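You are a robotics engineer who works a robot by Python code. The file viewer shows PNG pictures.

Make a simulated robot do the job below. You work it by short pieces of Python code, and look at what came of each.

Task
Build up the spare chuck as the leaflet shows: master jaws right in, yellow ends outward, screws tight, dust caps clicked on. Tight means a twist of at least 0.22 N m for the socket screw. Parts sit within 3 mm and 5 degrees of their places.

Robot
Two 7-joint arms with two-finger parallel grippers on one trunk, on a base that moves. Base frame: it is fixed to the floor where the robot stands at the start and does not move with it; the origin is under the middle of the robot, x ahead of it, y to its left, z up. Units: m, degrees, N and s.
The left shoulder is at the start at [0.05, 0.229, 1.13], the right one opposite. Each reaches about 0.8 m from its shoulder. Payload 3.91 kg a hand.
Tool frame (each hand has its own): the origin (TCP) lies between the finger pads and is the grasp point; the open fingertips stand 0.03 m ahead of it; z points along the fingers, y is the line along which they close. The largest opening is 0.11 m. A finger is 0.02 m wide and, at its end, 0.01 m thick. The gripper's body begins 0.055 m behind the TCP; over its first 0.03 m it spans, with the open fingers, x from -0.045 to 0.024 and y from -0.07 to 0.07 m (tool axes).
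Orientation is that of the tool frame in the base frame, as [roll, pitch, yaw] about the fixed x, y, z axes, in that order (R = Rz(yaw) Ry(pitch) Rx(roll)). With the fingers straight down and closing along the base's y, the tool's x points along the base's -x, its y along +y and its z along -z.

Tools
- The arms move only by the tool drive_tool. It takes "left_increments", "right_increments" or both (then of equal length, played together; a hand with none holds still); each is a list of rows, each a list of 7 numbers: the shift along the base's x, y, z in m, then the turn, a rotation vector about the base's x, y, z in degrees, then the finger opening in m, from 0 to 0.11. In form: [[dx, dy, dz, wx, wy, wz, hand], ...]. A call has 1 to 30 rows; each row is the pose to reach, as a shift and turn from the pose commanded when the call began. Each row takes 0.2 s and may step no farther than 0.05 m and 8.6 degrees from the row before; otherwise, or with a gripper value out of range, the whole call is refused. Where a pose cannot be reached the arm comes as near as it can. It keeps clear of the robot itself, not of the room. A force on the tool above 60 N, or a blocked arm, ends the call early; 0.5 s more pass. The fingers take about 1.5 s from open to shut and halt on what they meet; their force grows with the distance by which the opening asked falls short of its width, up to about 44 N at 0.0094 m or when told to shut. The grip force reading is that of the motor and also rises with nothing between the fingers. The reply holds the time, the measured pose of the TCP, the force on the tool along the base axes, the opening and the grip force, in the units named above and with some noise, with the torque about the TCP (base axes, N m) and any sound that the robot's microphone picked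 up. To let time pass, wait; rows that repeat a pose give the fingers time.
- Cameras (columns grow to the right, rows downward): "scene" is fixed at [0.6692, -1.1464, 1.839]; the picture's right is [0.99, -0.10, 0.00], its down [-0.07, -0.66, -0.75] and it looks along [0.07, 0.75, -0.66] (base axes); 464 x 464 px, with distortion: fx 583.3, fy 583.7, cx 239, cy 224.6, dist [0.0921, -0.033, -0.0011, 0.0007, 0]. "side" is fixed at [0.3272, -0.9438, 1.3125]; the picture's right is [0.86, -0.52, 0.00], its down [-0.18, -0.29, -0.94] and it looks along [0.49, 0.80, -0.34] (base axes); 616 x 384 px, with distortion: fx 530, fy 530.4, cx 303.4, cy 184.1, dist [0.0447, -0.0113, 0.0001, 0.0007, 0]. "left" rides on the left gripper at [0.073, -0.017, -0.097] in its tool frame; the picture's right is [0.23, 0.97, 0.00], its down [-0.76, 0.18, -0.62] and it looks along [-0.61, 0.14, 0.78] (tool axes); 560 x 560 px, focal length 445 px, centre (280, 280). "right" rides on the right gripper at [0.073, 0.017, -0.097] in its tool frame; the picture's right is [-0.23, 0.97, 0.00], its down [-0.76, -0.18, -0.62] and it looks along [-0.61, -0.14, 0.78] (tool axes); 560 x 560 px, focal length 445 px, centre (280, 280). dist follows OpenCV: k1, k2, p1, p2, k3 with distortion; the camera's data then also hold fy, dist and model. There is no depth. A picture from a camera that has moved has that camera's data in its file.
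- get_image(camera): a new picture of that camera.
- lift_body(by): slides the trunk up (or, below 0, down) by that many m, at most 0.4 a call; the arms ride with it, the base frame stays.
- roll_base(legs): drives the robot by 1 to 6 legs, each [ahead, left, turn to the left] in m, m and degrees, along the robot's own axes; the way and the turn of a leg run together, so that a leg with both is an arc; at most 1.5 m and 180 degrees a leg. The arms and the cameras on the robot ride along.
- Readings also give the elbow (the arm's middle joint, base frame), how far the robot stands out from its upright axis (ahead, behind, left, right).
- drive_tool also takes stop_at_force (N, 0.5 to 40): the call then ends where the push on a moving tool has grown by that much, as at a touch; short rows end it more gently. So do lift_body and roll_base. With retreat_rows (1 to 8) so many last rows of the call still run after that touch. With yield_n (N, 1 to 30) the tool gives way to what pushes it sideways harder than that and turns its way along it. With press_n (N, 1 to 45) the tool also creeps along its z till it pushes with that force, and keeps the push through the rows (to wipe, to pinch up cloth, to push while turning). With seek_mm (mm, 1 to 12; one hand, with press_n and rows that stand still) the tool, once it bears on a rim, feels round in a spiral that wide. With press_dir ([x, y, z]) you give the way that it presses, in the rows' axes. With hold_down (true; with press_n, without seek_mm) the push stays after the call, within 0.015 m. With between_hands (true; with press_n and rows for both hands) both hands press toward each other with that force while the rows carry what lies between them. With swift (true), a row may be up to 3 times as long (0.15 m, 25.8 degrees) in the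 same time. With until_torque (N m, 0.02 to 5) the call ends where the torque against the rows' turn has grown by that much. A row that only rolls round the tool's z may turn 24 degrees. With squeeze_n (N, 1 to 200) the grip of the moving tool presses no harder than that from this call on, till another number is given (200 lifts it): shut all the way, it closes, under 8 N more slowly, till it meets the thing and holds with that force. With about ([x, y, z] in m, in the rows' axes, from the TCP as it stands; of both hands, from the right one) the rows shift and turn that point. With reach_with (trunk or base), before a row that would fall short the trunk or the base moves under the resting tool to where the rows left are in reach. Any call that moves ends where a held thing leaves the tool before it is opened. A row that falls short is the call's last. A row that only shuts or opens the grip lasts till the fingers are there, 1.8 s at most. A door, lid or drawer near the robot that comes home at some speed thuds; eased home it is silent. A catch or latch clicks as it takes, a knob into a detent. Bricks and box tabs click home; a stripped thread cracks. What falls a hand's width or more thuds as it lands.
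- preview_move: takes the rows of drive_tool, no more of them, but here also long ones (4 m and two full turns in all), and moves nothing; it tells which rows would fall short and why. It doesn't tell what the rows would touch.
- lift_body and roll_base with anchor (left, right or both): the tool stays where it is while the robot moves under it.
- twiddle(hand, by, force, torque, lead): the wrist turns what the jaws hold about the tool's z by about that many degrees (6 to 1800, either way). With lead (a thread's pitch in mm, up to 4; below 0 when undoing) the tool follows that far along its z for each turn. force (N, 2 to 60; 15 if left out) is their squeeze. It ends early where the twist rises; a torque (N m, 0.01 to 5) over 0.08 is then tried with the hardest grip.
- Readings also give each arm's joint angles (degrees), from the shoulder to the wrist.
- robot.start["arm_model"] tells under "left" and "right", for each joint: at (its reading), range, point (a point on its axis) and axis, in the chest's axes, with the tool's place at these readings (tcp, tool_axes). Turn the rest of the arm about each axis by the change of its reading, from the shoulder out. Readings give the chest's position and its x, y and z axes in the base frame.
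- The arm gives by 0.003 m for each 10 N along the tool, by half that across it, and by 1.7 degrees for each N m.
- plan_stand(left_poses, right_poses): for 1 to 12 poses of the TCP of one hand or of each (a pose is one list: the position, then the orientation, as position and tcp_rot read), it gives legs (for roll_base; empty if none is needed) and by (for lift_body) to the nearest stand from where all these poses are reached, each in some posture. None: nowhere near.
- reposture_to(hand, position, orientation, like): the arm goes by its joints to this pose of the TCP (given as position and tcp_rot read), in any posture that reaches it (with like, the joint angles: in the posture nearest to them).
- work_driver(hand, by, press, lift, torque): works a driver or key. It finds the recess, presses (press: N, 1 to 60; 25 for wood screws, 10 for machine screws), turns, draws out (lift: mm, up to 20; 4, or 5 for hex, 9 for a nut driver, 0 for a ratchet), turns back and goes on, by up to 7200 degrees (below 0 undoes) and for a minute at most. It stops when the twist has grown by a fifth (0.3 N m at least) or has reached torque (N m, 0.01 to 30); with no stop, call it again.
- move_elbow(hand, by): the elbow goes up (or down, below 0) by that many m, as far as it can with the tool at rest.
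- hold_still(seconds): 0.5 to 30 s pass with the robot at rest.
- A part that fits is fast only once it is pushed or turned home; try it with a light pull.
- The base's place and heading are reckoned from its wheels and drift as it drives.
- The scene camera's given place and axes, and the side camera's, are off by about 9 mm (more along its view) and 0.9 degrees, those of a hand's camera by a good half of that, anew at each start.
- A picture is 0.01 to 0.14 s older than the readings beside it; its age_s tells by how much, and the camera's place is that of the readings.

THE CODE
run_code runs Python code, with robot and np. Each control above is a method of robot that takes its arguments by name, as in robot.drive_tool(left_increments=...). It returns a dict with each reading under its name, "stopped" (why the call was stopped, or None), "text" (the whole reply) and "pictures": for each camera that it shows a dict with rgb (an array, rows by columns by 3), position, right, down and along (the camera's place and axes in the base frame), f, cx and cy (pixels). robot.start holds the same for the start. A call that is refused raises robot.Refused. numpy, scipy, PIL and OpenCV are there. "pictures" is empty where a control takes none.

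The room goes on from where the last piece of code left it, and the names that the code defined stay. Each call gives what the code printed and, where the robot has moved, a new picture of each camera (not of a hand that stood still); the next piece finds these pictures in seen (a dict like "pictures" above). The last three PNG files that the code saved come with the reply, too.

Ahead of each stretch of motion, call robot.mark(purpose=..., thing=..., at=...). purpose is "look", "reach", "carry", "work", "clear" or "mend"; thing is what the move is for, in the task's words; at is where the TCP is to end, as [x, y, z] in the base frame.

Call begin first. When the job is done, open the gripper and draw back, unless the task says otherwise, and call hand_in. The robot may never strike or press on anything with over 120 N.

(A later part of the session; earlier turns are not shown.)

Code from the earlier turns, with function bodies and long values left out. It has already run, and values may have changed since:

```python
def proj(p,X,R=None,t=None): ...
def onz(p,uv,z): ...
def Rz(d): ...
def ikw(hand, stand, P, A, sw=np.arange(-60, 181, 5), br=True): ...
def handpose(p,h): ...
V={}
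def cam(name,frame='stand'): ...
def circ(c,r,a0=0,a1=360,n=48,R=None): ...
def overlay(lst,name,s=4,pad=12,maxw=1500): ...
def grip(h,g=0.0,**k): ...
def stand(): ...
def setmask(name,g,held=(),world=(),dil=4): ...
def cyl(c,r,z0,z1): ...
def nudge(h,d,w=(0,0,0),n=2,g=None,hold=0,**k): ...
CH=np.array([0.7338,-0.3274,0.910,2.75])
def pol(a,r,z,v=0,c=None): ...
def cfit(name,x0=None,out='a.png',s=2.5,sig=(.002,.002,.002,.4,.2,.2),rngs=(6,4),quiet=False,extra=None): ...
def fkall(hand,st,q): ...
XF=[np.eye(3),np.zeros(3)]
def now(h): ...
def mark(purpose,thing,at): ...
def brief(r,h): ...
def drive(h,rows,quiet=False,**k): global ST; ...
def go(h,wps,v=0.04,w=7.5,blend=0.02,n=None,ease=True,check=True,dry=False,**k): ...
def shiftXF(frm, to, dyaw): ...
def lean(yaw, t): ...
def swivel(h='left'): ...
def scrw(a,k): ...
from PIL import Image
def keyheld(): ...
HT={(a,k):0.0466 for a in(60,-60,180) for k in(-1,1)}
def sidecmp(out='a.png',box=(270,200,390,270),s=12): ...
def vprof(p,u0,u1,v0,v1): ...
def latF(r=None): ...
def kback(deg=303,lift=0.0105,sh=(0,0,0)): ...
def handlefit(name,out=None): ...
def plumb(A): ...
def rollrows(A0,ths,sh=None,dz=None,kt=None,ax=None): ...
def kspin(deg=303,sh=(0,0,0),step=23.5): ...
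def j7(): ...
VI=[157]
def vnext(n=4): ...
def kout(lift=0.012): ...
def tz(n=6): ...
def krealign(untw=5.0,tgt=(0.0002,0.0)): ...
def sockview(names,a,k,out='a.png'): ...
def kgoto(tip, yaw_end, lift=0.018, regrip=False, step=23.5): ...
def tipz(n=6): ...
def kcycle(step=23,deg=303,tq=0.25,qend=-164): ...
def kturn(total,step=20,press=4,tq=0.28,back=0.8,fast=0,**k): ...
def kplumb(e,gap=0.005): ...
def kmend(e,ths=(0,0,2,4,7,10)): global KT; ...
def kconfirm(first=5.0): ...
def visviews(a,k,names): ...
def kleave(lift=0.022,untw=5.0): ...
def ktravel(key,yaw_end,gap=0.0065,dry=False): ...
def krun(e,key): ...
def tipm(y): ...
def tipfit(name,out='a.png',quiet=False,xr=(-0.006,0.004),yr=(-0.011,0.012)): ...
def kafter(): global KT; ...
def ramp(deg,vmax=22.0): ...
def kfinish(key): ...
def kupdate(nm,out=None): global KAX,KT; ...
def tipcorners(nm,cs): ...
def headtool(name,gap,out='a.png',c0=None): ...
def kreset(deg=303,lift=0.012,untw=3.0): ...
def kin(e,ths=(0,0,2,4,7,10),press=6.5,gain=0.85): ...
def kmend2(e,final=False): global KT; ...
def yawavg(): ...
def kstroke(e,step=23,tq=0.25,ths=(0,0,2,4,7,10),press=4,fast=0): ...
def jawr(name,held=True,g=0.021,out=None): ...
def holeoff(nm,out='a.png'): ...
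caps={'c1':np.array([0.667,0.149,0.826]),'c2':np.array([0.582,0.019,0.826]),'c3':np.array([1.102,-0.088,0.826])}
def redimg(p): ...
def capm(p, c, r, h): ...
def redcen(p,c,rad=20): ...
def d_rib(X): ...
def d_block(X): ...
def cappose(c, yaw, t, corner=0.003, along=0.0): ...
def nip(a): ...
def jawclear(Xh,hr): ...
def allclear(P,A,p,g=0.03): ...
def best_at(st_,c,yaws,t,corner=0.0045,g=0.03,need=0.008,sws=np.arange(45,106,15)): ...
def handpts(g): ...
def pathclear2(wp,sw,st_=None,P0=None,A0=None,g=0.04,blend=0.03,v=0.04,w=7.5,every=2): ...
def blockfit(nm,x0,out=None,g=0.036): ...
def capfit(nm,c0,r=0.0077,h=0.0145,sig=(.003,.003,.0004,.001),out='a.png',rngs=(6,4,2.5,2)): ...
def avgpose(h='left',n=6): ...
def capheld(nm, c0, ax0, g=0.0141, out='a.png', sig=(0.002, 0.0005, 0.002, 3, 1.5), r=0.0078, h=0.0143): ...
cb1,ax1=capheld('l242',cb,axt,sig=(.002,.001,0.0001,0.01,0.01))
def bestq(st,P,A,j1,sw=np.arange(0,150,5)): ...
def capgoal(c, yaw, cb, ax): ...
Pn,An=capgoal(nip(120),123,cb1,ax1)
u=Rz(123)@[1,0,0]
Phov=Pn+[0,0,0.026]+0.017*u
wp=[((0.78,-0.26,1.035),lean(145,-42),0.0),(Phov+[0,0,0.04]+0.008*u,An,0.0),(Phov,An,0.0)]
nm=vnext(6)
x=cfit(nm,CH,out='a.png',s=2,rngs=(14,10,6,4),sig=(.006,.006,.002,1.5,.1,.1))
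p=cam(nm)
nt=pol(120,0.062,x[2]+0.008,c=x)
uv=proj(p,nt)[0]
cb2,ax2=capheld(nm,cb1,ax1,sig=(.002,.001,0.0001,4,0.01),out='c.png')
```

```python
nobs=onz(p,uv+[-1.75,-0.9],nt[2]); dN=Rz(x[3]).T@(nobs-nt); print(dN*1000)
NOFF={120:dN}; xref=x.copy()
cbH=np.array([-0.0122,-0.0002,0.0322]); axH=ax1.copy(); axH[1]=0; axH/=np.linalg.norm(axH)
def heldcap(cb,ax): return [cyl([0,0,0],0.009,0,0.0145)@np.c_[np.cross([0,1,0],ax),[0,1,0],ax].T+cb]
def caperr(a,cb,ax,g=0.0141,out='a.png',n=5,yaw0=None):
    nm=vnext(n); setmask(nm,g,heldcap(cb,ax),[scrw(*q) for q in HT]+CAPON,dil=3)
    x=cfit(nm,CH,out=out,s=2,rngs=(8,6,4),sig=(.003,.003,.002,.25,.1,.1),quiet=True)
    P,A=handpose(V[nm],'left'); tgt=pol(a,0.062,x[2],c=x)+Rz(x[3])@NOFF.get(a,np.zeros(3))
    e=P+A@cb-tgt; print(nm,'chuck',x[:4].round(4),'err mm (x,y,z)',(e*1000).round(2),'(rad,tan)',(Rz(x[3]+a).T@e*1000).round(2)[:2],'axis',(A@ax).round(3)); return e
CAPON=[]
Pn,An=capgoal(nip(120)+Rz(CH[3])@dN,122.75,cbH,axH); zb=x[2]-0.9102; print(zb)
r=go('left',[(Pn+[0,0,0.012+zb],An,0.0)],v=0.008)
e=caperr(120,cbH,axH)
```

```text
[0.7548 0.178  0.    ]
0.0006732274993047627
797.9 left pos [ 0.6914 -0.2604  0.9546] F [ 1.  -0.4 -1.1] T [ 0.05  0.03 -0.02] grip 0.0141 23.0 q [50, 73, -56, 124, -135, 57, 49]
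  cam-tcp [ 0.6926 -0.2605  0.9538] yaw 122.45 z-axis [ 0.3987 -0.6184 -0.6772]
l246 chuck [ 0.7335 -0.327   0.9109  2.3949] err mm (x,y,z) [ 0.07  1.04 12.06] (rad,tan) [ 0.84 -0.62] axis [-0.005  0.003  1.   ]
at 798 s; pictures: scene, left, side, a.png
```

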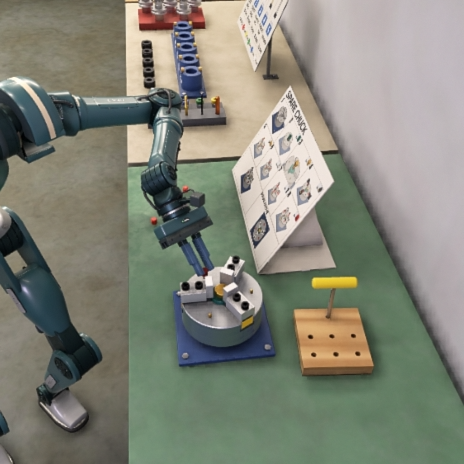

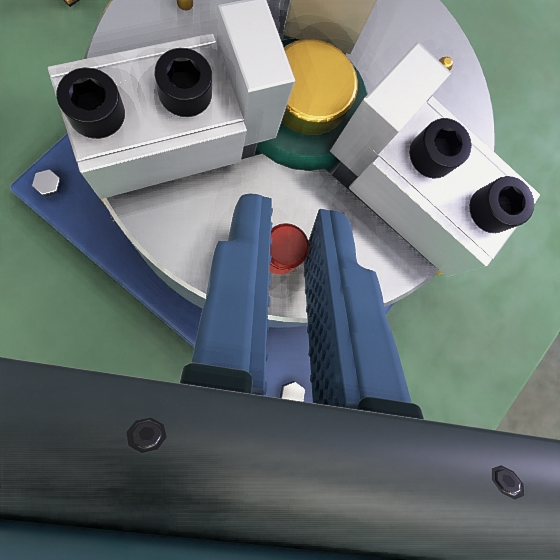

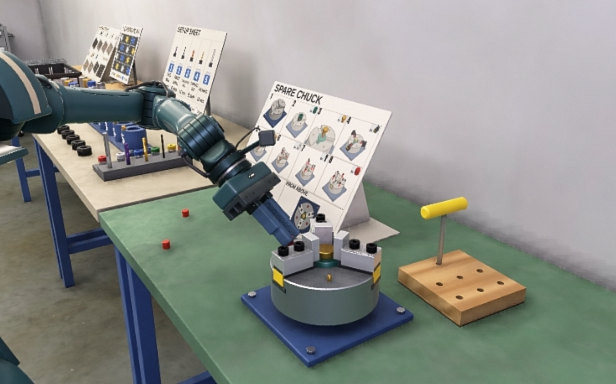

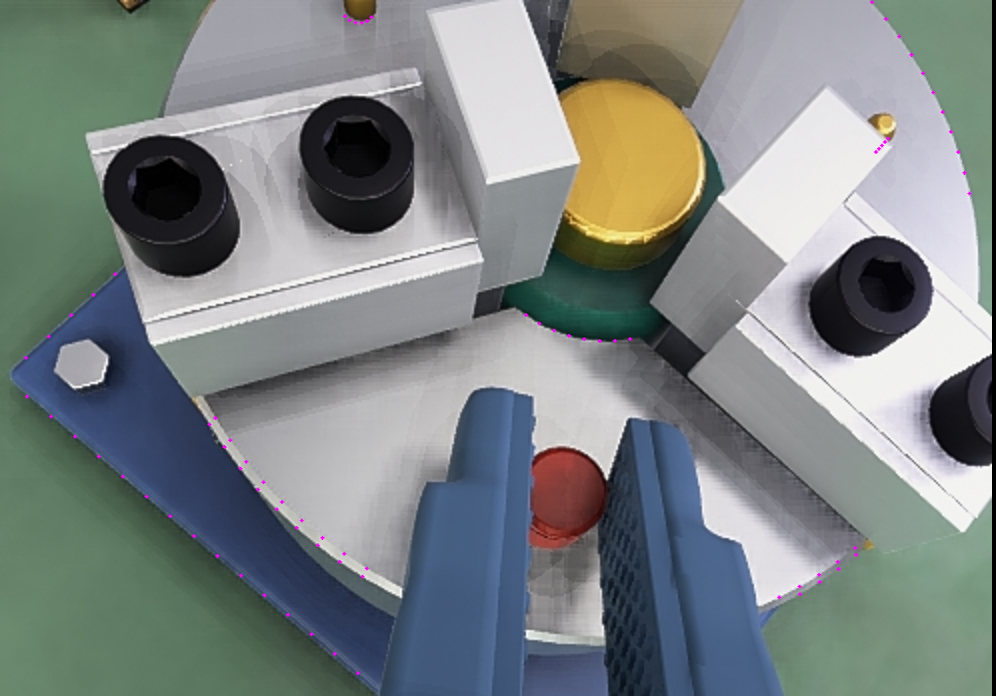

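```python
mark('work','dust cap',Pn)
r=nudge('left',[-0.7*e[0],-0.7*e[1],-0.0022],n=2)
r=drive('left',[[0,0,0,0,0,0,0.0]]*7,press_n=4,press_dir=[0,0,-1])
print(r['text'][-300:])
e=caperr(120,cbH,axH)
```

```text
798.8 left pos [ 0.6926 -0.26    0.9507] F [ 0.4 -0.2  0.1] T [-0.01 -0.03  0.  ] grip 0.0141 23.4 q [50, 73, -56, 124, -136, 57, 49]
800.4 left pos [ 0.6927 -0.2595  0.9439] F [-0.3  0.2  4.9] T [-0.01 -0.03 -0.02] grip 0.0141 23.2 q [48, 73, -56, 123, -138, 56, 50]
out the tool's z of: [230.0, -180.0]
trunk travel left (down, up): [-0.356, 0.147]
robot x, y, heading: [0.1426, -0.101, -46.1]
stands out: [0.526, 0.295, 0.589, 0.592]
chest position: [0.1426, -0.1006, 1.1343]
chest axes: [[0.6921, -0.7218, 0.0004], [0.7218, 0.6921, 0.0002], [-0.0004, 0.0002, 1.0]]
l247 chuck [ 0.7334 -0.3267  0.9093  2.5111] err mm (x,y,z) [0.56 0.47 2.51] (rad,tan) [ 0.1  -0.72] axis [-0.01   0.005  1.   ]
at 800 s; pictures: scene, left, side, a.png
```

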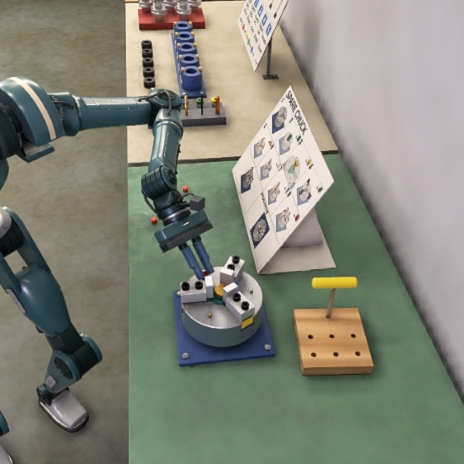

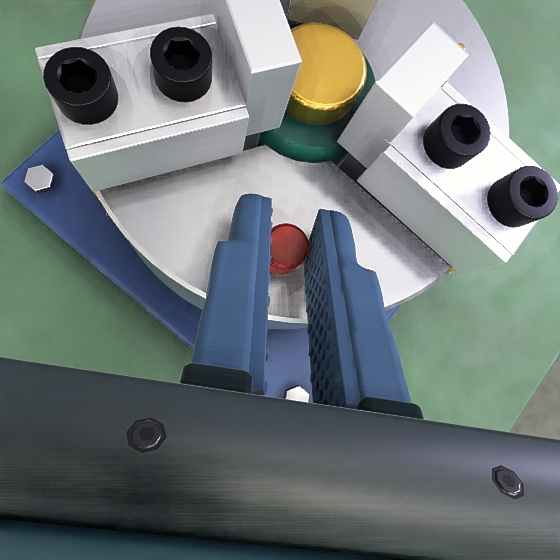

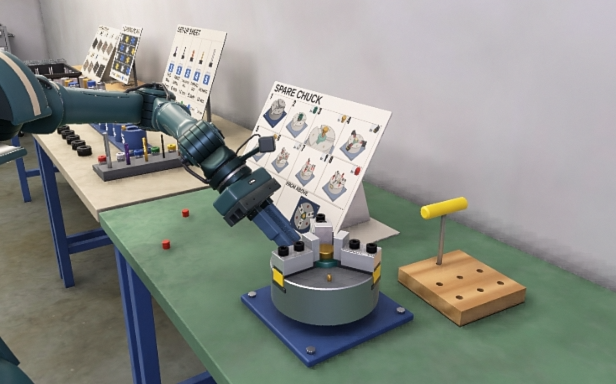

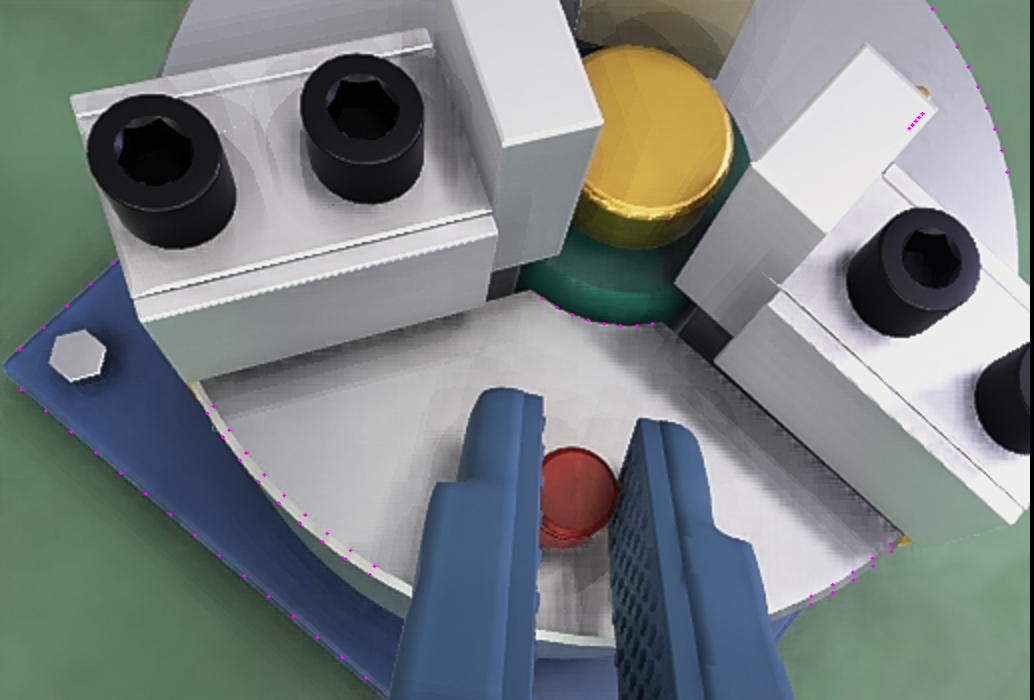

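```python
r=drive('left',[[0,0,0,0,0,0,0.0]]*6,press_n=14,press_dir=[0,0,-1])
e=caperr(120,cbH,axH)
cb2,ax2=capheld('l%d'%VI[0],cb1,ax1,sig=(.002,.001,0.0001,4,0.01),out='c.png'); print(cb2*1000,ax2)
```

```text
801.8 left pos [ 0.6929 -0.2596  0.943 ] F [-1.8  2.5 13.6] T [-0.1  -0.04 -0.01] grip 0.0141 22.8 q [48, 73, -56, 123, -138, 55, 50]
  >> ['heard: snap']
l248 chuck [ 0.733  -0.3265  0.9105  2.4568] err mm (x,y,z) [0.29 0.46 1.21] (rad,tan) [ 0.23 -0.5 ] axis [-0.013  0.012  1.   ]
held: shift mm [ 0.58 -0.27 -0.  ] tilt [2.5 0. ]
[-12.1555  -0.2457  32.2646] [ 0.7013  0.0048 -0.7129]
at 802 s; pictures: scene, side, a.png, c.png
```

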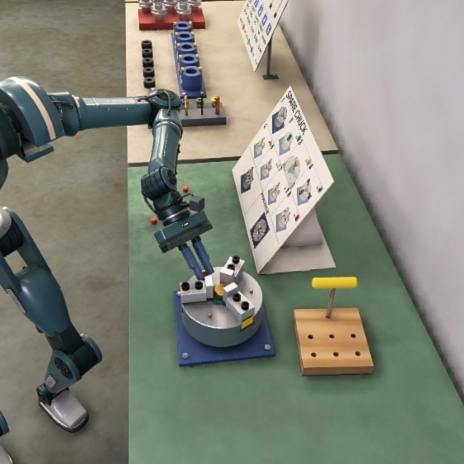

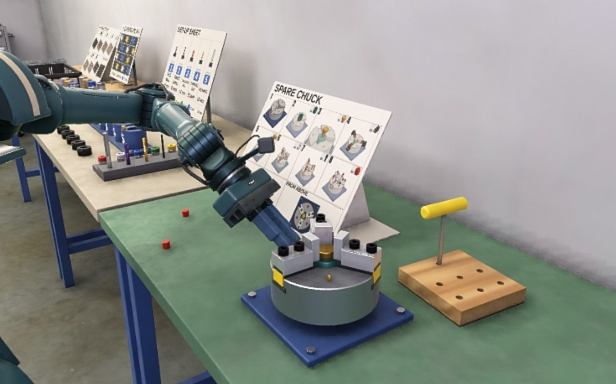

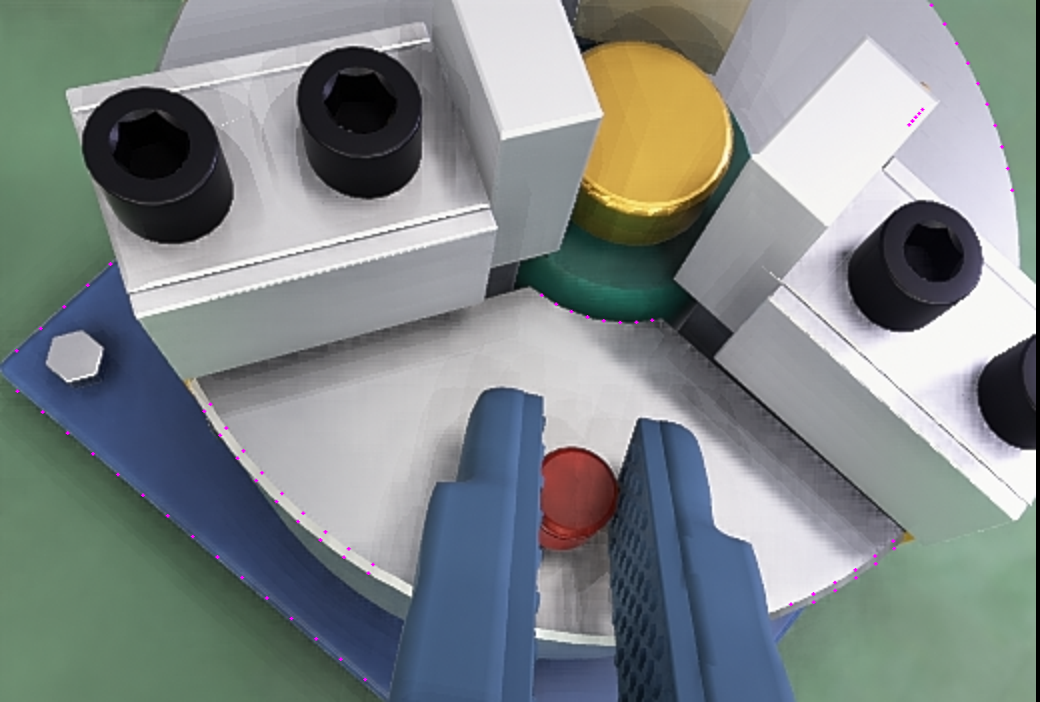

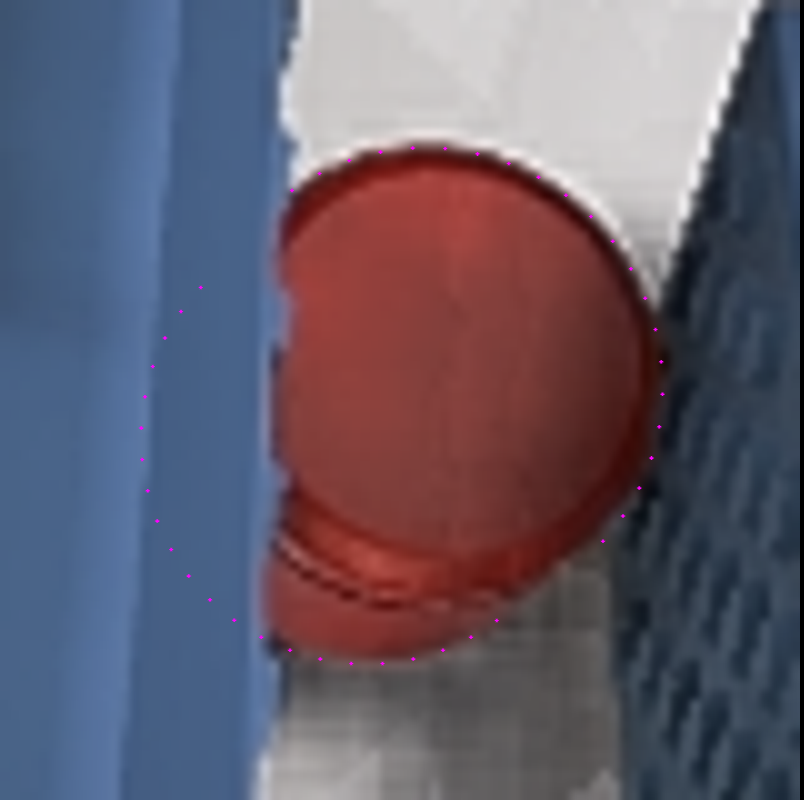

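```python
r=drive('left',[[0,0,0,0,0,0,0.0]]*5,press_n=2.5,press_dir=[0,0,1])
e=caperr(120,cbH,axH,out=None)
```

```text
803.2 left pos [ 0.6932 -0.2604  0.948 ] F [-0.2  0.5  0.6] T [-0.01  0.05 -0.02] grip 0.0141 23.3 q [49, 73, -56, 123, -136, 57, 49]
  >> ['heard: pop']
l249 chuck [ 0.733  -0.3272  0.9116  2.5304] err mm (x,y,z) [0.85 0.6  6.35] (rad,tan) [ 0.05 -1.04] axis [-0.002 -0.     1.   ]
at 803 s; pictures: scene, left, side
```

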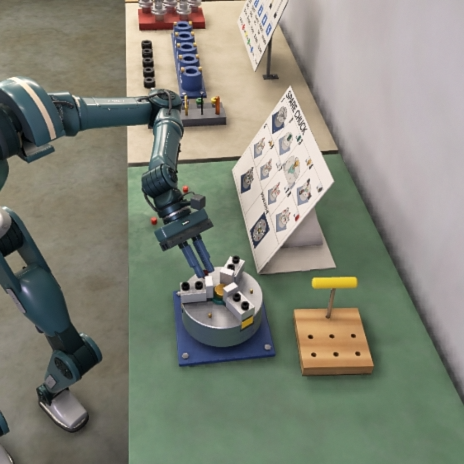

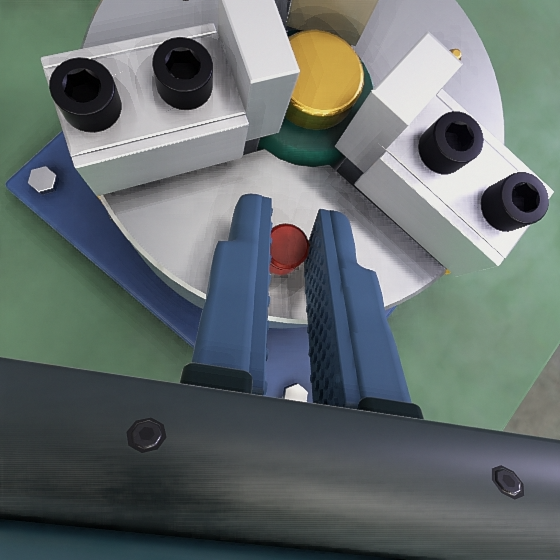

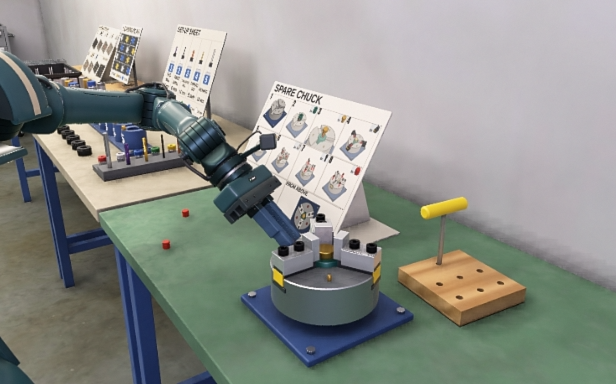

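```python
mark('mend','dust cap',Pn)
r=nudge('left',[-0.0003,-0.0002,0.006],n=3)
e=caperr(120,cbH,axH,out=None)
cb2,ax2=capheld('l%d'%VI[0],cb1,ax1,sig=(.002,.001,0.0001,4,0.01),out='c.png'); print(cb2*1000,ax2)
```

```text
804.1 left pos [ 0.6929 -0.2615  0.9558] F [ 0.4 -0.6  0.7] T [ 0.01  0.01 -0.01] grip 0.0141 22.7 q [50, 73, -55, 124, -135, 58, 48]
l250 chuck [ 0.7333 -0.3267  0.9109  2.3247] err mm (x,y,z) [ 0.43  0.48 13.57] (rad,tan) [ 0.18 -0.62] axis [-0.005 -0.001  1.   ]
held: shift mm [ 0.6  -0.33 -0.  ] tilt [2.5 0. ]
[-12.1825  -0.3077  32.2368] [ 0.7023  0.0048 -0.7119]
at 804 s; pictures: scene, left, side, c.png
```

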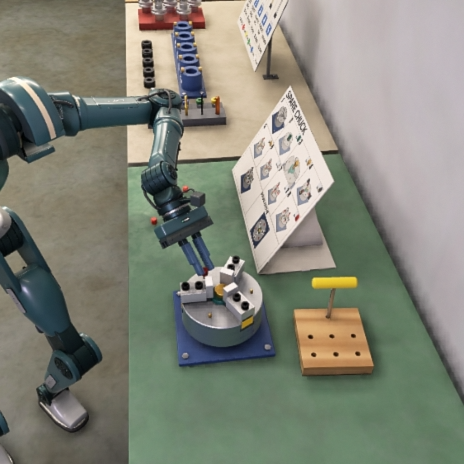

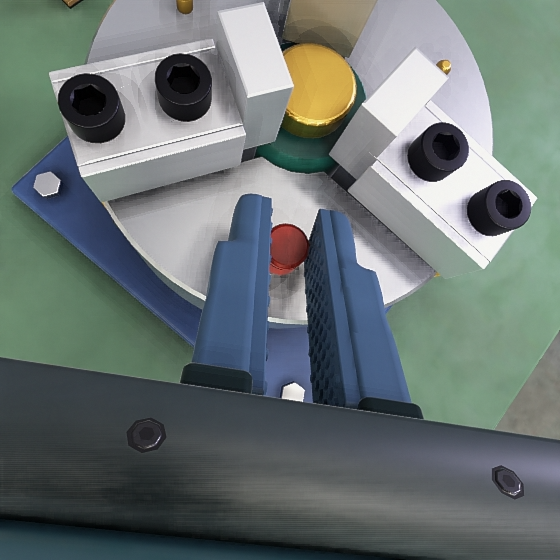

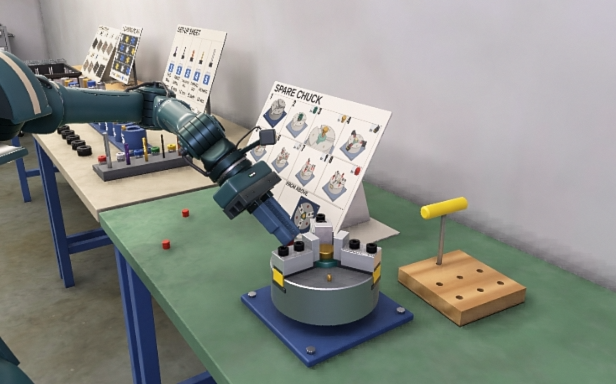

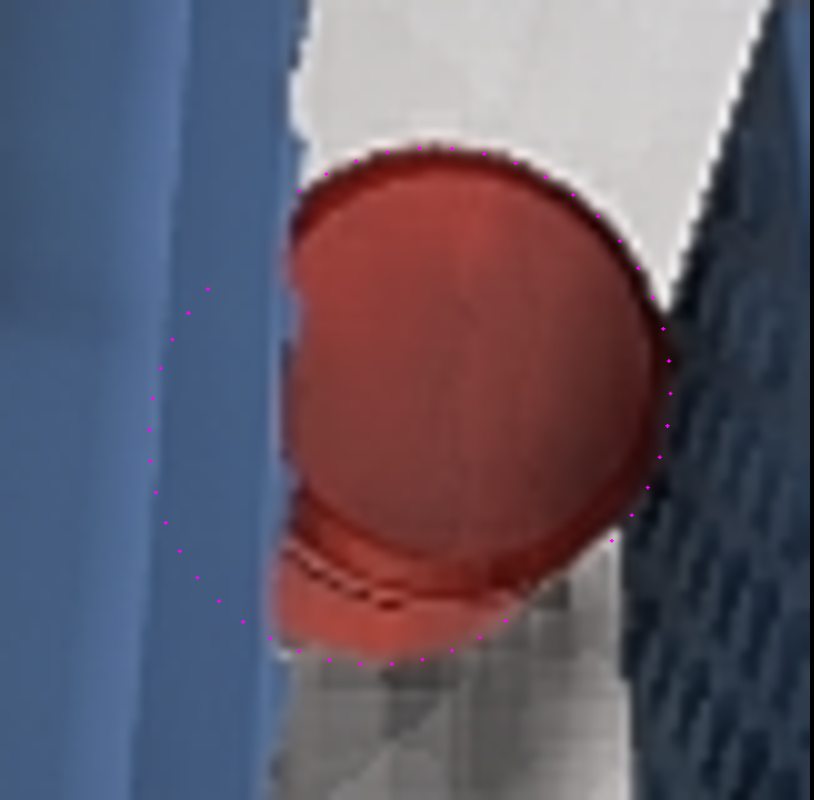

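```python
mark('work','dust cap',Pn)
r=drive('left',[[0,0,0,0,0,0,0.0]]*6,press_n=4,press_dir=[0,0,-1])
if r['left_position'][2]<0.946:
    r=drive('left',[[0,0,0,0,0,0,0.0]]*6,press_n=16,press_dir=[0,0,-1])
r=robot.hold_still(seconds=0.5); ST=r; brief(r,'left')
e=caperr(120,cbH,axH,out=None)
```

```text
805.7 left pos [ 0.6929 -0.2603  0.944 ] F [-0.6 -0.5  0.2] T [ 0.01  0.02 -0.01] grip 0.0141 22.9 q [48, 73, -56, 123, -136, 56, 49]
807.1 left pos [ 0.6923 -0.2605  0.9422] F [-1.4  3.2 15. ] T [-0.14 -0.07  0.02] grip 0.0141 23.0 q [47, 73, -56, 123, -139, 55, 50]
  >> ['heard: snap']
807.6 left pos [ 0.6923 -0.2605  0.9421] F [-1.8  3.  15. ] T [-0.13 -0.06  0.01] grip 0.0141 23.1 q [47, 73, -56, 123, -138, 55, 50]
l251 chuck [ 0.7339 -0.3274  0.9102  2.4771] err mm (x,y,z) [0.43 0.3  0.73] (rad,tan) [ 0.02 -0.53] axis [-0.015  0.013  1.   ]
at 808 s; pictures: scene, left, side
```

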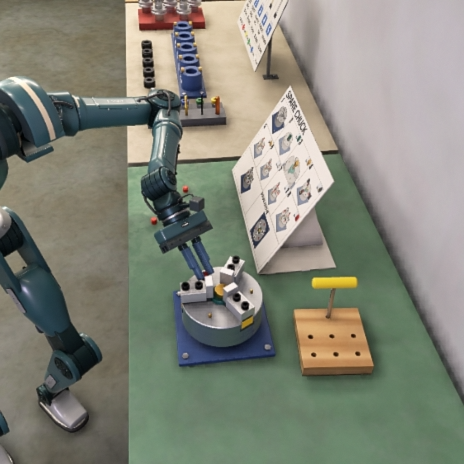

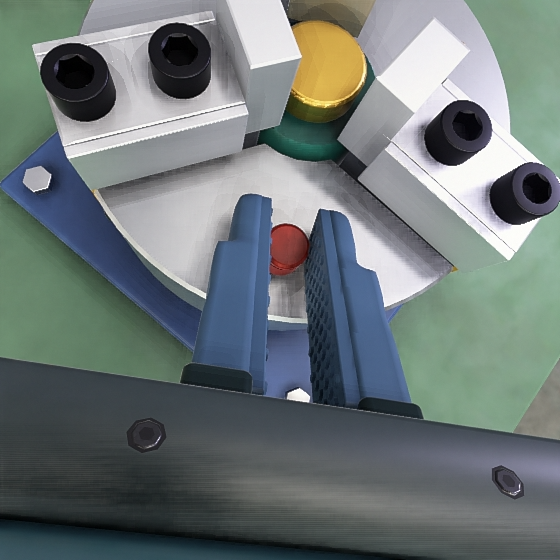

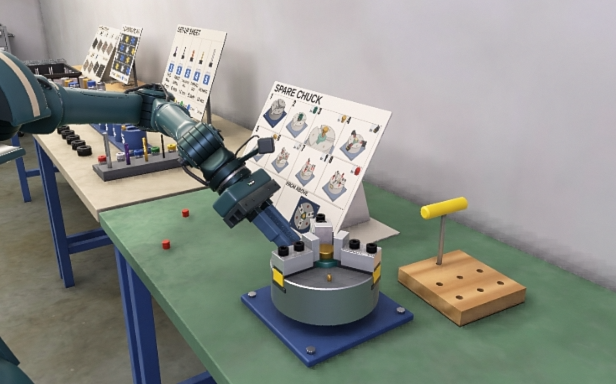

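```python
def easepull(target=-1.5,first=0.0018,maxn=6):
    F=lambda r:(XF[0]@np.array(r['left_wrist_force']))
    f=F(ST); log=[]
    for i in range(maxn):
        dz=first if i==0 else float(np.clip((f[2]-target+0.3)*0.00014,0.0003,0.0012))
        r=nudge('left',[0,0,dz],n=2,hold=2,quiet=True); f=F(r); hd=[l for l in r['text'].split('\n') if l.startswith('heard')]
        print(r['time'],'dz %.1f'%(dz*1000),'z',r['left_position'][2],'F',f.round(1),hd)
        if hd or f[2]<=target: break
    return r
r=easepull()
```

```text
808.5 dz 1.8 z 0.9421 F [-1.5  2.3 12. ] []
809.4 dz 1.2 z 0.9422 F [-2.8  2.2 11. ] []
810.3 dz 1.2 z 0.9422 F [-0.4  3.6  8.7] []
811.2 dz 1.2 z 0.9422 F [-1.4  2.5  7.4] []
812.1 dz 1.2 z 0.9423 F [-1.4  2.   7.5] []
813.0 dz 1.2 z 0.9423 F [0.2 1.4 4.4] []
at 813 s; pictures: scene, side
```

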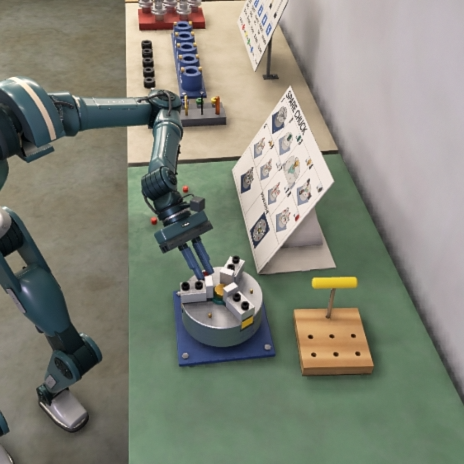

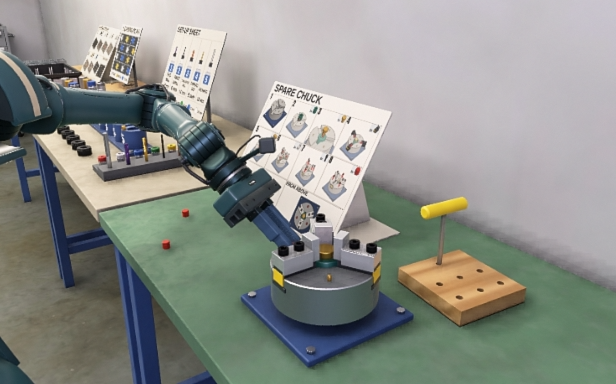

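```python
def easepull(target=-1.2,c=0.0006,maxn=4):
    F=lambda r:(XF[0]@np.array(r['left_wrist_force']))
    f=F(ST)
    for i in range(maxn):
        dz=float(np.clip((f[2]-target+0.3)*c,0.0005,0.012))
        r=nudge('left',[0,0,dz],n=max(2,int(dz/0.002)),hold=3,quiet=True); f=F(r); hd=[l for l in r['text'].split('\n') if l.startswith('heard')]
        print(r['time'],'dz %.1f'%(dz*1000),'z',r['left_position'][2],'F',f.round(1),hd)
        if hd or f[2]<=target: break
    return r
r=easepull()
```

```text
814.1 dz 3.5 z 0.9425 F [-2.5  0.1 -0.3] []
815.2 dz 0.7 z 0.9425 F [-2.9 -1.1 -5.6] []
at 815 s; pictures: scene, side
```

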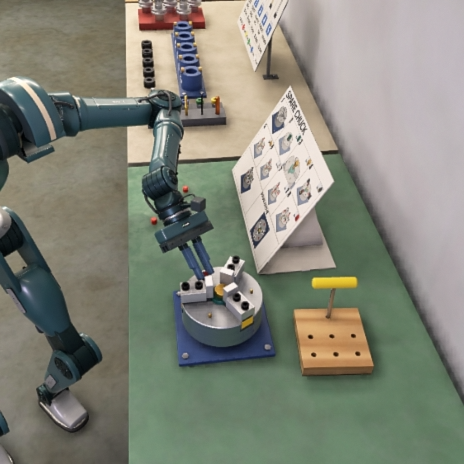

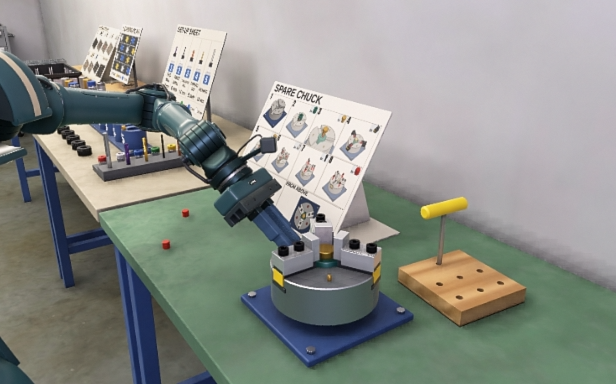

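```python
st=stand(); print(np.round(st,3),ST['left_joint angles'])
def opts(P,A,g=0.03,sw=np.arange(20,131,10)):
    o=[k for k in ikw('left',st,P,A,sw,br=False) if k[1][5]>0 and k[5]>4]
    return [(int(k[0]),k[1].round(0).astype(int).tolist(),int(k[5]),float(allclear(*fkall('left',st,k[1]),g=g).min().round(3))) for k in o]
for nm_,c,yaws in(('c2',caps['c2'],(0,30,60,90,120)),('c1',caps['c1'],(30,60,90,120,150,180))):
    for yw in yaws:
        P,A=cappose(c,yw,-20,0.004,0.005); o=opts(P,A); o.sort(key=lambda k:-k[2]); print(nm_,yw,o[:2])
for a,yw in((240,62.75),(0,182.75)):
  for t in(-15,-20,-25):
    P,A=cappose(nip(a),yw,t,0.004,0.005); print('nip',a,t,opts(P,A,0.02,[60,80,100]))
```

```text
[  0.145  -0.075 -49.683   1.134] [48.1, 72.7, -55.6, 123.1, -136.3, 56.2, 48.8]
c2 0 [(30, [-16, 126, -35, 124, -50, 40, -134], 19, 0.177), (40, [-6, 119, -39, 124, -60, 47, -127], 19, 0.177)]
c2 30 [(30, [-6, 125, -48, 126, -43, 32, -117], 17, 0.174), (40, [7, 119, -54, 126, -56, 39, -107], 17, 0.174)]
c2 60 [(110, [-52, 44, 51, 131, -98, 92, -67], 13, 0.166), (120, [-43, 38, 49, 131, -102, 101, -68], 13, 0.166)]
c2 90 [(110, [-56, 37, 53, 137, -106, 84, -39], 6, 0.177), (120, [-47, 32, 52, 137, -109, 93, -42], 6, 0.177)]
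c2 120 []
c1 30 [(50, [44, 116, -86, 101, -56, 62, -131], 30, 0.093), (60, [61, 116, -95, 101, -64, 69, -127], 30, 0.093)]
c1 60 [(40, [36, 121, -87, 104, -41, 48, -116], 25, 0.087), (50, [51, 121, -93, 104, -52, 53, -109], 25, 0.087)]
c1 90 [(30, [27, 126, -88, 111, -25, 31, -102], 21, 0.097), (40, [41, 126, -93, 111, -41, 36, -90], 21, 0.097)]
c1 120 [(20, [16, 129, -87, 119, 3, 14, -100], 17, 0.112), (30, [30, 129, -92, 119, -33, 16, -68], 17, 0.112)]
c1 150 [(130, [-42, 22, 67, 126, -124, 95, -10], 17, 0.116), (30, [29, 130, -91, 126, -107, 10, 34], 16, 0.116)]
c1 180 [(120, [-50, 27, 61, 131, -132, 90, 30], 12, 0.126), (130, [-41, 23, 62, 131, -136, 97, 24], 12, 0.126)]
nip 240 -15 [(60, [109, 33, -127, 68, -54, 62, -46], 20, 0.011), (80, [96, 38, -103, 68, -72, 72, -41], 42, 0.011), (100, [82, 38, -77, 68, -89, 83, -39], 31, 0.011)]
nip 240 -20 [(60, [109, 36, -128, 70, -50, 58, -50], 19, 0.009), (80, [96, 41, -103, 70, -69, 68, -43], 44, 0.009), (100, [81, 41, -77, 70, -86, 80, -40], 35, 0.009)]
nip 240 -25 [(60, [109, 38, -129, 71, -45, 55, -54], 18, 0.007), (80, [96, 43, -103, 71, -65, 64, -46], 43, 0.007), (100, [80, 43, -76, 71, -83, 76, -42], 39, 0.007)]
nip 0 -15 [(60, [108, 34, -127, 66, -80, 70, 80], 20, 0.011), (80, [96, 39, -103, 66, -97, 81, 81], 33, 0.011), (100, [83, 39, -77, 66, -113, 92, 78], 22, 0.011)]
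nip 0 -20 [(60, [109, 35, -127, 71, -87, 69, 86], 19, 0.009), (80, [96, 40, -103, 71, -103, 81, 85], 33, 0.009), (100, [81, 40, -77, 71, -119, 92, 81], 22, 0.009)]
nip 0 -25 [(60, [110, 35, -127, 75, -93, 69, 92], 19, 0.007), (80, [96, 40, -103, 75, -109, 82, 90], 33, 0.007), (100, [80, 40, -77, 75, -124, 93, 85], 22, 0.007)]
at 815 s; pictures: none, as the robot has not moved
```

```python
for nm_,c,L in(('c2',caps['c2'],((20,-20),(40,-20),(40,-25),(55,-25))),('c1',caps['c1'],((60,-20),(90,-12),(120,-12),(140,-10),(160,-10)))):
    for yw,t in L:
        P,A=cappose(c,yw,t,0.004,0.004); o=[k for k in opts(P,A,sw=np.arange(30,131,10)) if k[1][0]>0]; print(nm_,yw,t); [print('    ',k) for k in o]
for a,yw in((0,182.75),):
  for t in(-10,-12):
    P,A=cappose(nip(a),yw,t,0.004,0.004); print('nip',a,t,opts(P,A,0.02,[60,80,100]))
```

```text
c2 20 -20
     (40, [3, 119, -49, 126, -57, 42, -114], 18, 0.175)
     (50, [19, 114, -59, 126, -65, 50, -108], 18, 0.175)
     (60, [40, 110, -74, 126, -72, 58, -104], 18, 0.175)
     (70, [67, 109, -94, 126, -78, 67, -101], 18, 0.175)
     (80, [92, 111, -113, 126, -83, 76, -99], 18, 0.175)
     (90, [111, 115, -126, 126, -87, 85, -99], 18, 0.175)
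     (100, [125, 121, -133, 126, -91, 94, -98], 13, 0.175)
     (110, [136, 127, -138, 126, -96, 103, -99], 9, 0.175)
c2 40 -20
     (40, [11, 120, -59, 128, -56, 36, -99], 16, 0.171)
     (50, [28, 116, -69, 128, -66, 44, -92], 16, 0.171)
     (60, [49, 114, -84, 128, -73, 52, -88], 16, 0.171)
     (70, [71, 114, -99, 128, -79, 61, -85], 16, 0.171)
     (80, [91, 116, -113, 128, -83, 70, -83], 16, 0.171)
     (90, [108, 120, -123, 128, -88, 79, -83], 16, 0.171)
     (100, [121, 126, -129, 128, -92, 88, -83], 16, 0.171)
     (110, [132, 131, -133, 128, -96, 97, -83], 14, 0.171)
     (120, [141, 138, -135, 128, -100, 106, -85], 8, 0.171)
c2 40 -25
     (40, [13, 118, -61, 124, -47, 39, -109], 19, 0.165)
     (50, [31, 115, -72, 124, -57, 46, -101], 19, 0.165)
     (60, [52, 113, -87, 124, -65, 53, -95], 19, 0.165)
     (70, [73, 114, -102, 124, -72, 62, -91], 19, 0.165)
     (80, [93, 117, -114, 124, -77, 70, -89], 19, 0.165)
     (90, [109, 121, -123, 124, -82, 79, -87], 19, 0.165)
     (100, [121, 126, -129, 124, -87, 88, -86], 17, 0.165)
     (110, [132, 132, -132, 124, -91, 97, -86], 14, 0.165)
     (120, [141, 138, -134, 124, -96, 106, -87], 8, 0.165)
c2 55 -25
     (30, [5, 124, -61, 127, -31, 26, -112], 16, 0.161)
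     (40, [20, 120, -70, 127, -47, 32, -98], 16, 0.161)
     (50, [38, 118, -81, 127, -59, 39, -89], 16, 0.162)
     (60, [57, 117, -93, 127, -68, 48, -83], 16, 0.162)
     (70, [76, 119, -105, 127, -74, 56, -79], 16, 0.162)
     (80, [92, 122, -115, 127, -80, 65, -77], 16, 0.162)
     (90, [106, 126, -122, 127, -84, 74, -75], 16, 0.162)
     (100, [118, 131, -126, 127, -89, 83, -75], 16, 0.162)
     (110, [128, 136, -129, 127, -93, 92, -75], 10, 0.162)
     (120, [137, 142, -130, 127, -97, 101, -76], 5, 0.162)
c1 60 -20
     (30, [21, 122, -80, 105, -29, 43, -125], 24, 0.087)
     (40, [36, 121, -87, 105, -41, 47, -116], 25, 0.087)
     (50, [51, 121, -93, 105, -52, 53, -108], 25, 0.087)
     (60, [65, 122, -100, 105, -61, 60, -103], 24, 0.087)
     (70, [79, 124, -105, 105, -68, 67, -99], 23, 0.087)
     (80, [92, 126, -109, 105, -75, 75, -97], 20, 0.087)
     (90, [104, 129, -113, 105, -82, 83, -95], 17, 0.087)
     (100, [115, 132, -115, 105, -88, 91, -94], 14, 0.087)
     (110, [126, 135, -116, 105, -93, 99, -94], 11, 0.087)
     (120, [135, 139, -116, 105, -100, 107, -95], 8, 0.087)
c1 90 -12
     (30, [22, 126, -81, 114, -43, 28, -82], 20, 0.1)
     (40, [36, 125, -87, 114, -57, 35, -72], 21, 0.1)
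     (50, [50, 125, -93, 114, -67, 42, -65], 21, 0.1)
     (60, [64, 126, -99, 114, -75, 50, -61], 20, 0.1)
     (70, [78, 128, -104, 114, -82, 59, -59], 19, 0.1)
     (80, [90, 130, -108, 114, -87, 67, -58], 16, 0.1)
     (90, [102, 133, -111, 114, -93, 76, -58], 13, 0.1)
     (100, [113, 136, -114, 114, -98, 84, -59], 10, 0.1)
     (110, [123, 140, -115, 114, -103, 93, -61], 7, 0.1)
c1 120 -12
     (30, [23, 128, -83, 119, -55, 21, -42], 19, 0.109)
     (40, [37, 127, -89, 119, -69, 28, -32], 19, 0.109)
     (50, [51, 128, -95, 119, -78, 37, -27], 19, 0.109)
     (60, [65, 129, -100, 119, -84, 45, -25], 18, 0.109)
     (70, [78, 131, -105, 119, -89, 54, -25], 16, 0.109)
     (80, [90, 133, -109, 119, -94, 63, -25], 14, 0.109)
     (90, [102, 136, -112, 119, -99, 72, -26], 11, 0.109)
     (100, [112, 139, -113, 119, -103, 80, -28], 7, 0.109)
     (110, [122, 143, -114, 119, -108, 89, -30], 4, 0.109)
c1 140 -10
     (30, [22, 128, -81, 121, -72, 20, -4], 18, 0.112)
     (40, [36, 127, -87, 121, -81, 29, 1], 19, 0.112)
     (50, [50, 127, -93, 121, -87, 38, 2], 19, 0.112)
     (60, [64, 128, -99, 121, -92, 46, 2], 19, 0.112)
     (70, [77, 130, -104, 121, -96, 55, 2], 17, 0.112)
     (80, [90, 132, -109, 121, -100, 64, 0], 14, 0.112)
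     (90, [102, 135, -112, 121, -104, 73, -2], 11, 0.112)
     (100, [112, 139, -114, 121, -108, 81, -4], 8, 0.112)
     (110, [122, 142, -116, 121, -113, 89, -7], 4, 0.112)
c1 160 -10
     (30, [20, 128, -79, 123, -86, 21, 30], 18, 0.117)
     (40, [35, 127, -86, 123, -91, 29, 31], 20, 0.117)
     (50, [49, 127, -92, 123, -95, 38, 30], 20, 0.117)
     (60, [63, 128, -99, 123, -98, 47, 28], 19, 0.117)
     (70, [77, 129, -104, 123, -102, 56, 26], 17, 0.117)
     (80, [90, 132, -109, 123, -105, 65, 24], 15, 0.117)
     (90, [102, 135, -113, 123, -109, 73, 21], 12, 0.117)
     (100, [112, 139, -115, 123, -112, 82, 18], 8, 0.117)
     (110, [123, 142, -117, 123, -117, 90, 14], 4, 0.117)
nip 0 -10 [(60, [107, 34, -126, 61, -74, 72, 74], 20, 0.014), (80, [96, 38, -102, 61, -91, 82, 76], 32, 0.014), (100, [84, 38, -77, 61, -108, 92, 74], 22, 0.014)]
nip 0 -12 [(60, [108, 34, -127, 63, -76, 71, 77], 20, 0.013), (80, [96, 38, -103, 63, -93, 82, 78], 33, 0.013), (100, [83, 38, -77, 63, -110, 92, 75], 22, 0.013)]
at 815 s; pictures: none, as the robot has not moved
```

```python
P0,A0=now('left'); u=Rz(122.75)@[1,0,0]; Pu=P0+[0,0,0.035]+0.012*u
Pg,Ag=cappose(caps['c2'],42,-16,0.004,0.004); Ph=Pg+[0,0,0.035]
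wp=[((0.645,-0.13,0.985),lean(85,-32),0.03),(Ph+[0.005,-0.015,0.04],lean(48,-18),0.03),(Ph,Ag,0.03)]
pathclear2(wp,[60,95],P0=Pu,A0=A0,g=0.022,every=3)
mark('clear','dust cap',Pu)
r=grip('left',0.022)
r=go('left',[(Pu,A0,0.022)],v=0.015)
nm=vnext(4); print(nm); Image.fromarray(V[nm]['rgb']).crop((180,130,400,350)).resize((880,880),Image.BICUBIC).save('a.png')
mark('reach','dust cap',Pg)
r=go('left',wp,blend=0.03)
nm=vnext(5); print(nm,swivel())
```

```text
0 [ 0.685 -0.245  0.977]  | sw60 min 0.035(7) [-32, 118, 16, 127, -134, 33, 75] | sw95 min 0.035(7) [57, 78, -59, 127, -128, 57, 46]
3 [ 0.664 -0.185  0.981]  | sw60 min 0.077(7) [-4, 116, -11, 128, -88, 24, 12] | sw95 min 0.077(7) [-22, 85, 24, 128, -100, 56, 9]
6 [ 0.64  -0.117  0.98 ]  | sw60 min 0.136(7) [16, 118, -31, 127, -53, 38, -41] | sw95 min 0.136(7) [108, 102, -104, 127, -79, 67, -25]
9 [ 0.61  -0.041  0.949]  | sw60 min 0.196(1) [31, 120, -52, 131, -56, 49, -66] | sw95 min 0.196(1) [104, 112, -103, 131, -77, 79, -52]
12 [0.587 0.019 0.899]  | sw60 min 0.195(1) [43, 120, -71, 133, -70, 54, -81] | sw95 min 0.195(1) [108, 121, -113, 133, -86, 86, -74]
13 [0.586 0.022 0.89 ]  | sw60 min 0.192(1) [44, 119, -73, 133, -73, 54, -81] | sw95 min 0.192(1) [109, 122, -116, 133, -88, 86, -76]
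816.6 left pos [ 0.6942 -0.2605  0.9419] F [-0.1 -0.2  0. ] T [-0.04 -0.02  0.01] grip 0.0219 0.0 q [48, 73, -56, 123, -136, 56, 49]
818.0 left pos [ 0.6873 -0.2518  0.9783] F [-0.6 -0.3  0.1] T [0.01 0.02 0.02] grip 0.0219 0.0 q [51, 75, -53, 126, -131, 60, 48]
  cam-tcp [ 0.6878 -0.2517  0.9783] yaw 122.04 z-axis [ 0.3983 -0.6178 -0.678 ]
l252
821.3 left pos [0.5861 0.0228 0.8909] F [ 0.3 -0.5 -0.7] T [ 0.02 -0.06  0.02] grip 0.0303 0.0 q [48, 119, -76, 133, -74, 56, -80]
  cam-tcp [0.5876 0.0226 0.8903] yaw 42.27 z-axis [-0.1982 -0.1871 -0.9621]
l253 62
at 821 s; pictures: scene, left, side, a.png
```

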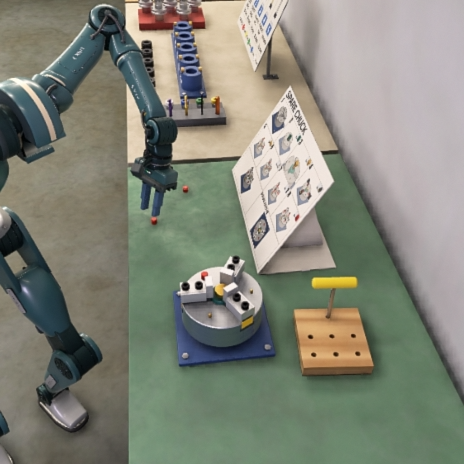

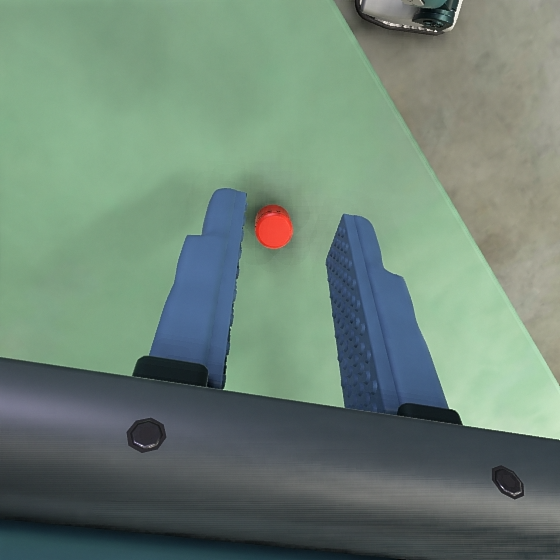

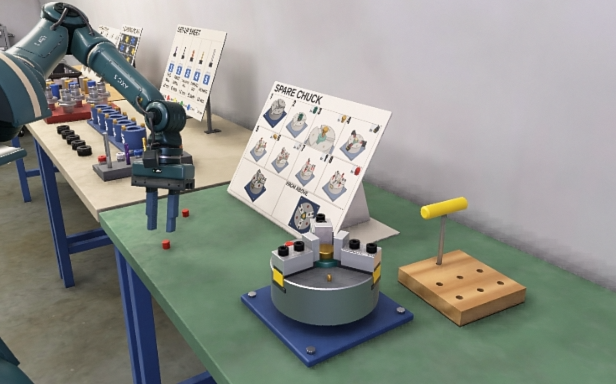

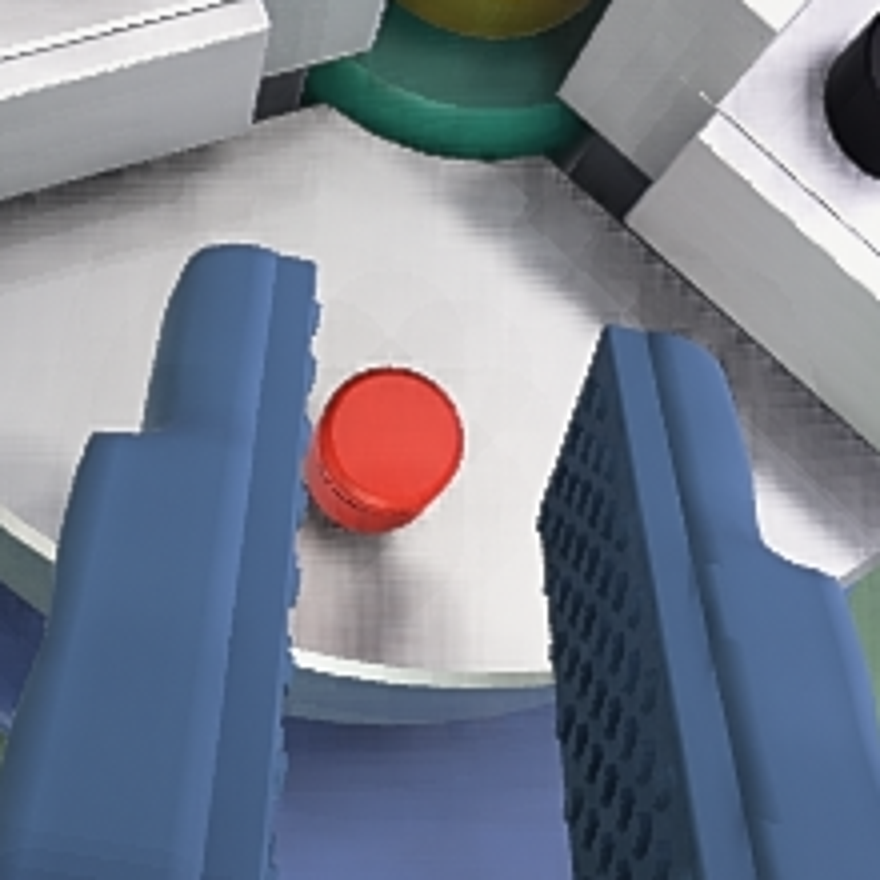

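```python
p=cam(nm); c0=redcen(p,caps['c2']+[0,0,0.008],40); print(c0)
x=capfit(nm,[c0[0],c0[1],0.8195],sig=(.003,.003,.0003,.0005))
caps['c2']=np.array([x[0],x[1],0.8195]); CAPON.append(cyl(nip(120),0.009,0.910,0.926))
Pg,Ag=cappose(caps['c2'],42,-16,0.004,0.004); print(Pg)
mark('reach','dust cap',Pg)
r=go('left',[(Pg+[0,0,0.0005],Ag,0.028)],v=0.012)
nm=vnext(5); x=capfit(nm,caps['c2'],sig=(.003,.003,.0003,.0005),out='b.png')
P,A=avgpose(); c=np.array([x[0],x[1],0.8195]); Pv,Av=handpose(V[nm],'left'); k=Av@np.array([-0.0095,0,0.0296])+Pv
print('corner',k,'cap rel. corner (along,lateral,z)',(Rz(42).T@(c-k))*1000,'cap in tool',Av.T@(c-Pv)*1000, 'cap axis in tool',Av.T@[0,0,1])
```

```text
[0.5901 0.0229 0.8275]
efit [0.59031, 0.02313, 0.00784, 0.01441] sd [9e-05, 0.00012, 7e-05, 0.00044] n 30 med 0.13 in1 1.00
[0.5926 0.0252 0.8546]
822.6 left pos [0.5909 0.0257 0.8558] F [-0.3 -0.3 -0.6] T [-0.   -0.02  0.  ] grip 0.0278 0.0 q [45, 114, -80, 130, -78, 51, -81]
  cam-tcp [0.5906 0.0251 0.8548] yaw 41.95 z-axis [-0.2104 -0.1829 -0.9603]
efit [0.59027, 0.0227, 0.00767, 0.01461] sd [8e-05, 0.00011, 7e-05, 0.0004] n 30 med 0.09 in1 1.00
corner [0.5911 0.0258 0.8237] cap rel. corner (along,lateral,z) [-2.7181 -1.7176 -4.1813] cap in tool [-8.0566 -1.7421 34.3648] cap axis in tool [ 0.2788  0.0045 -0.9603]
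at 823 s; pictures: scene, left, side, a.png, b.png
```

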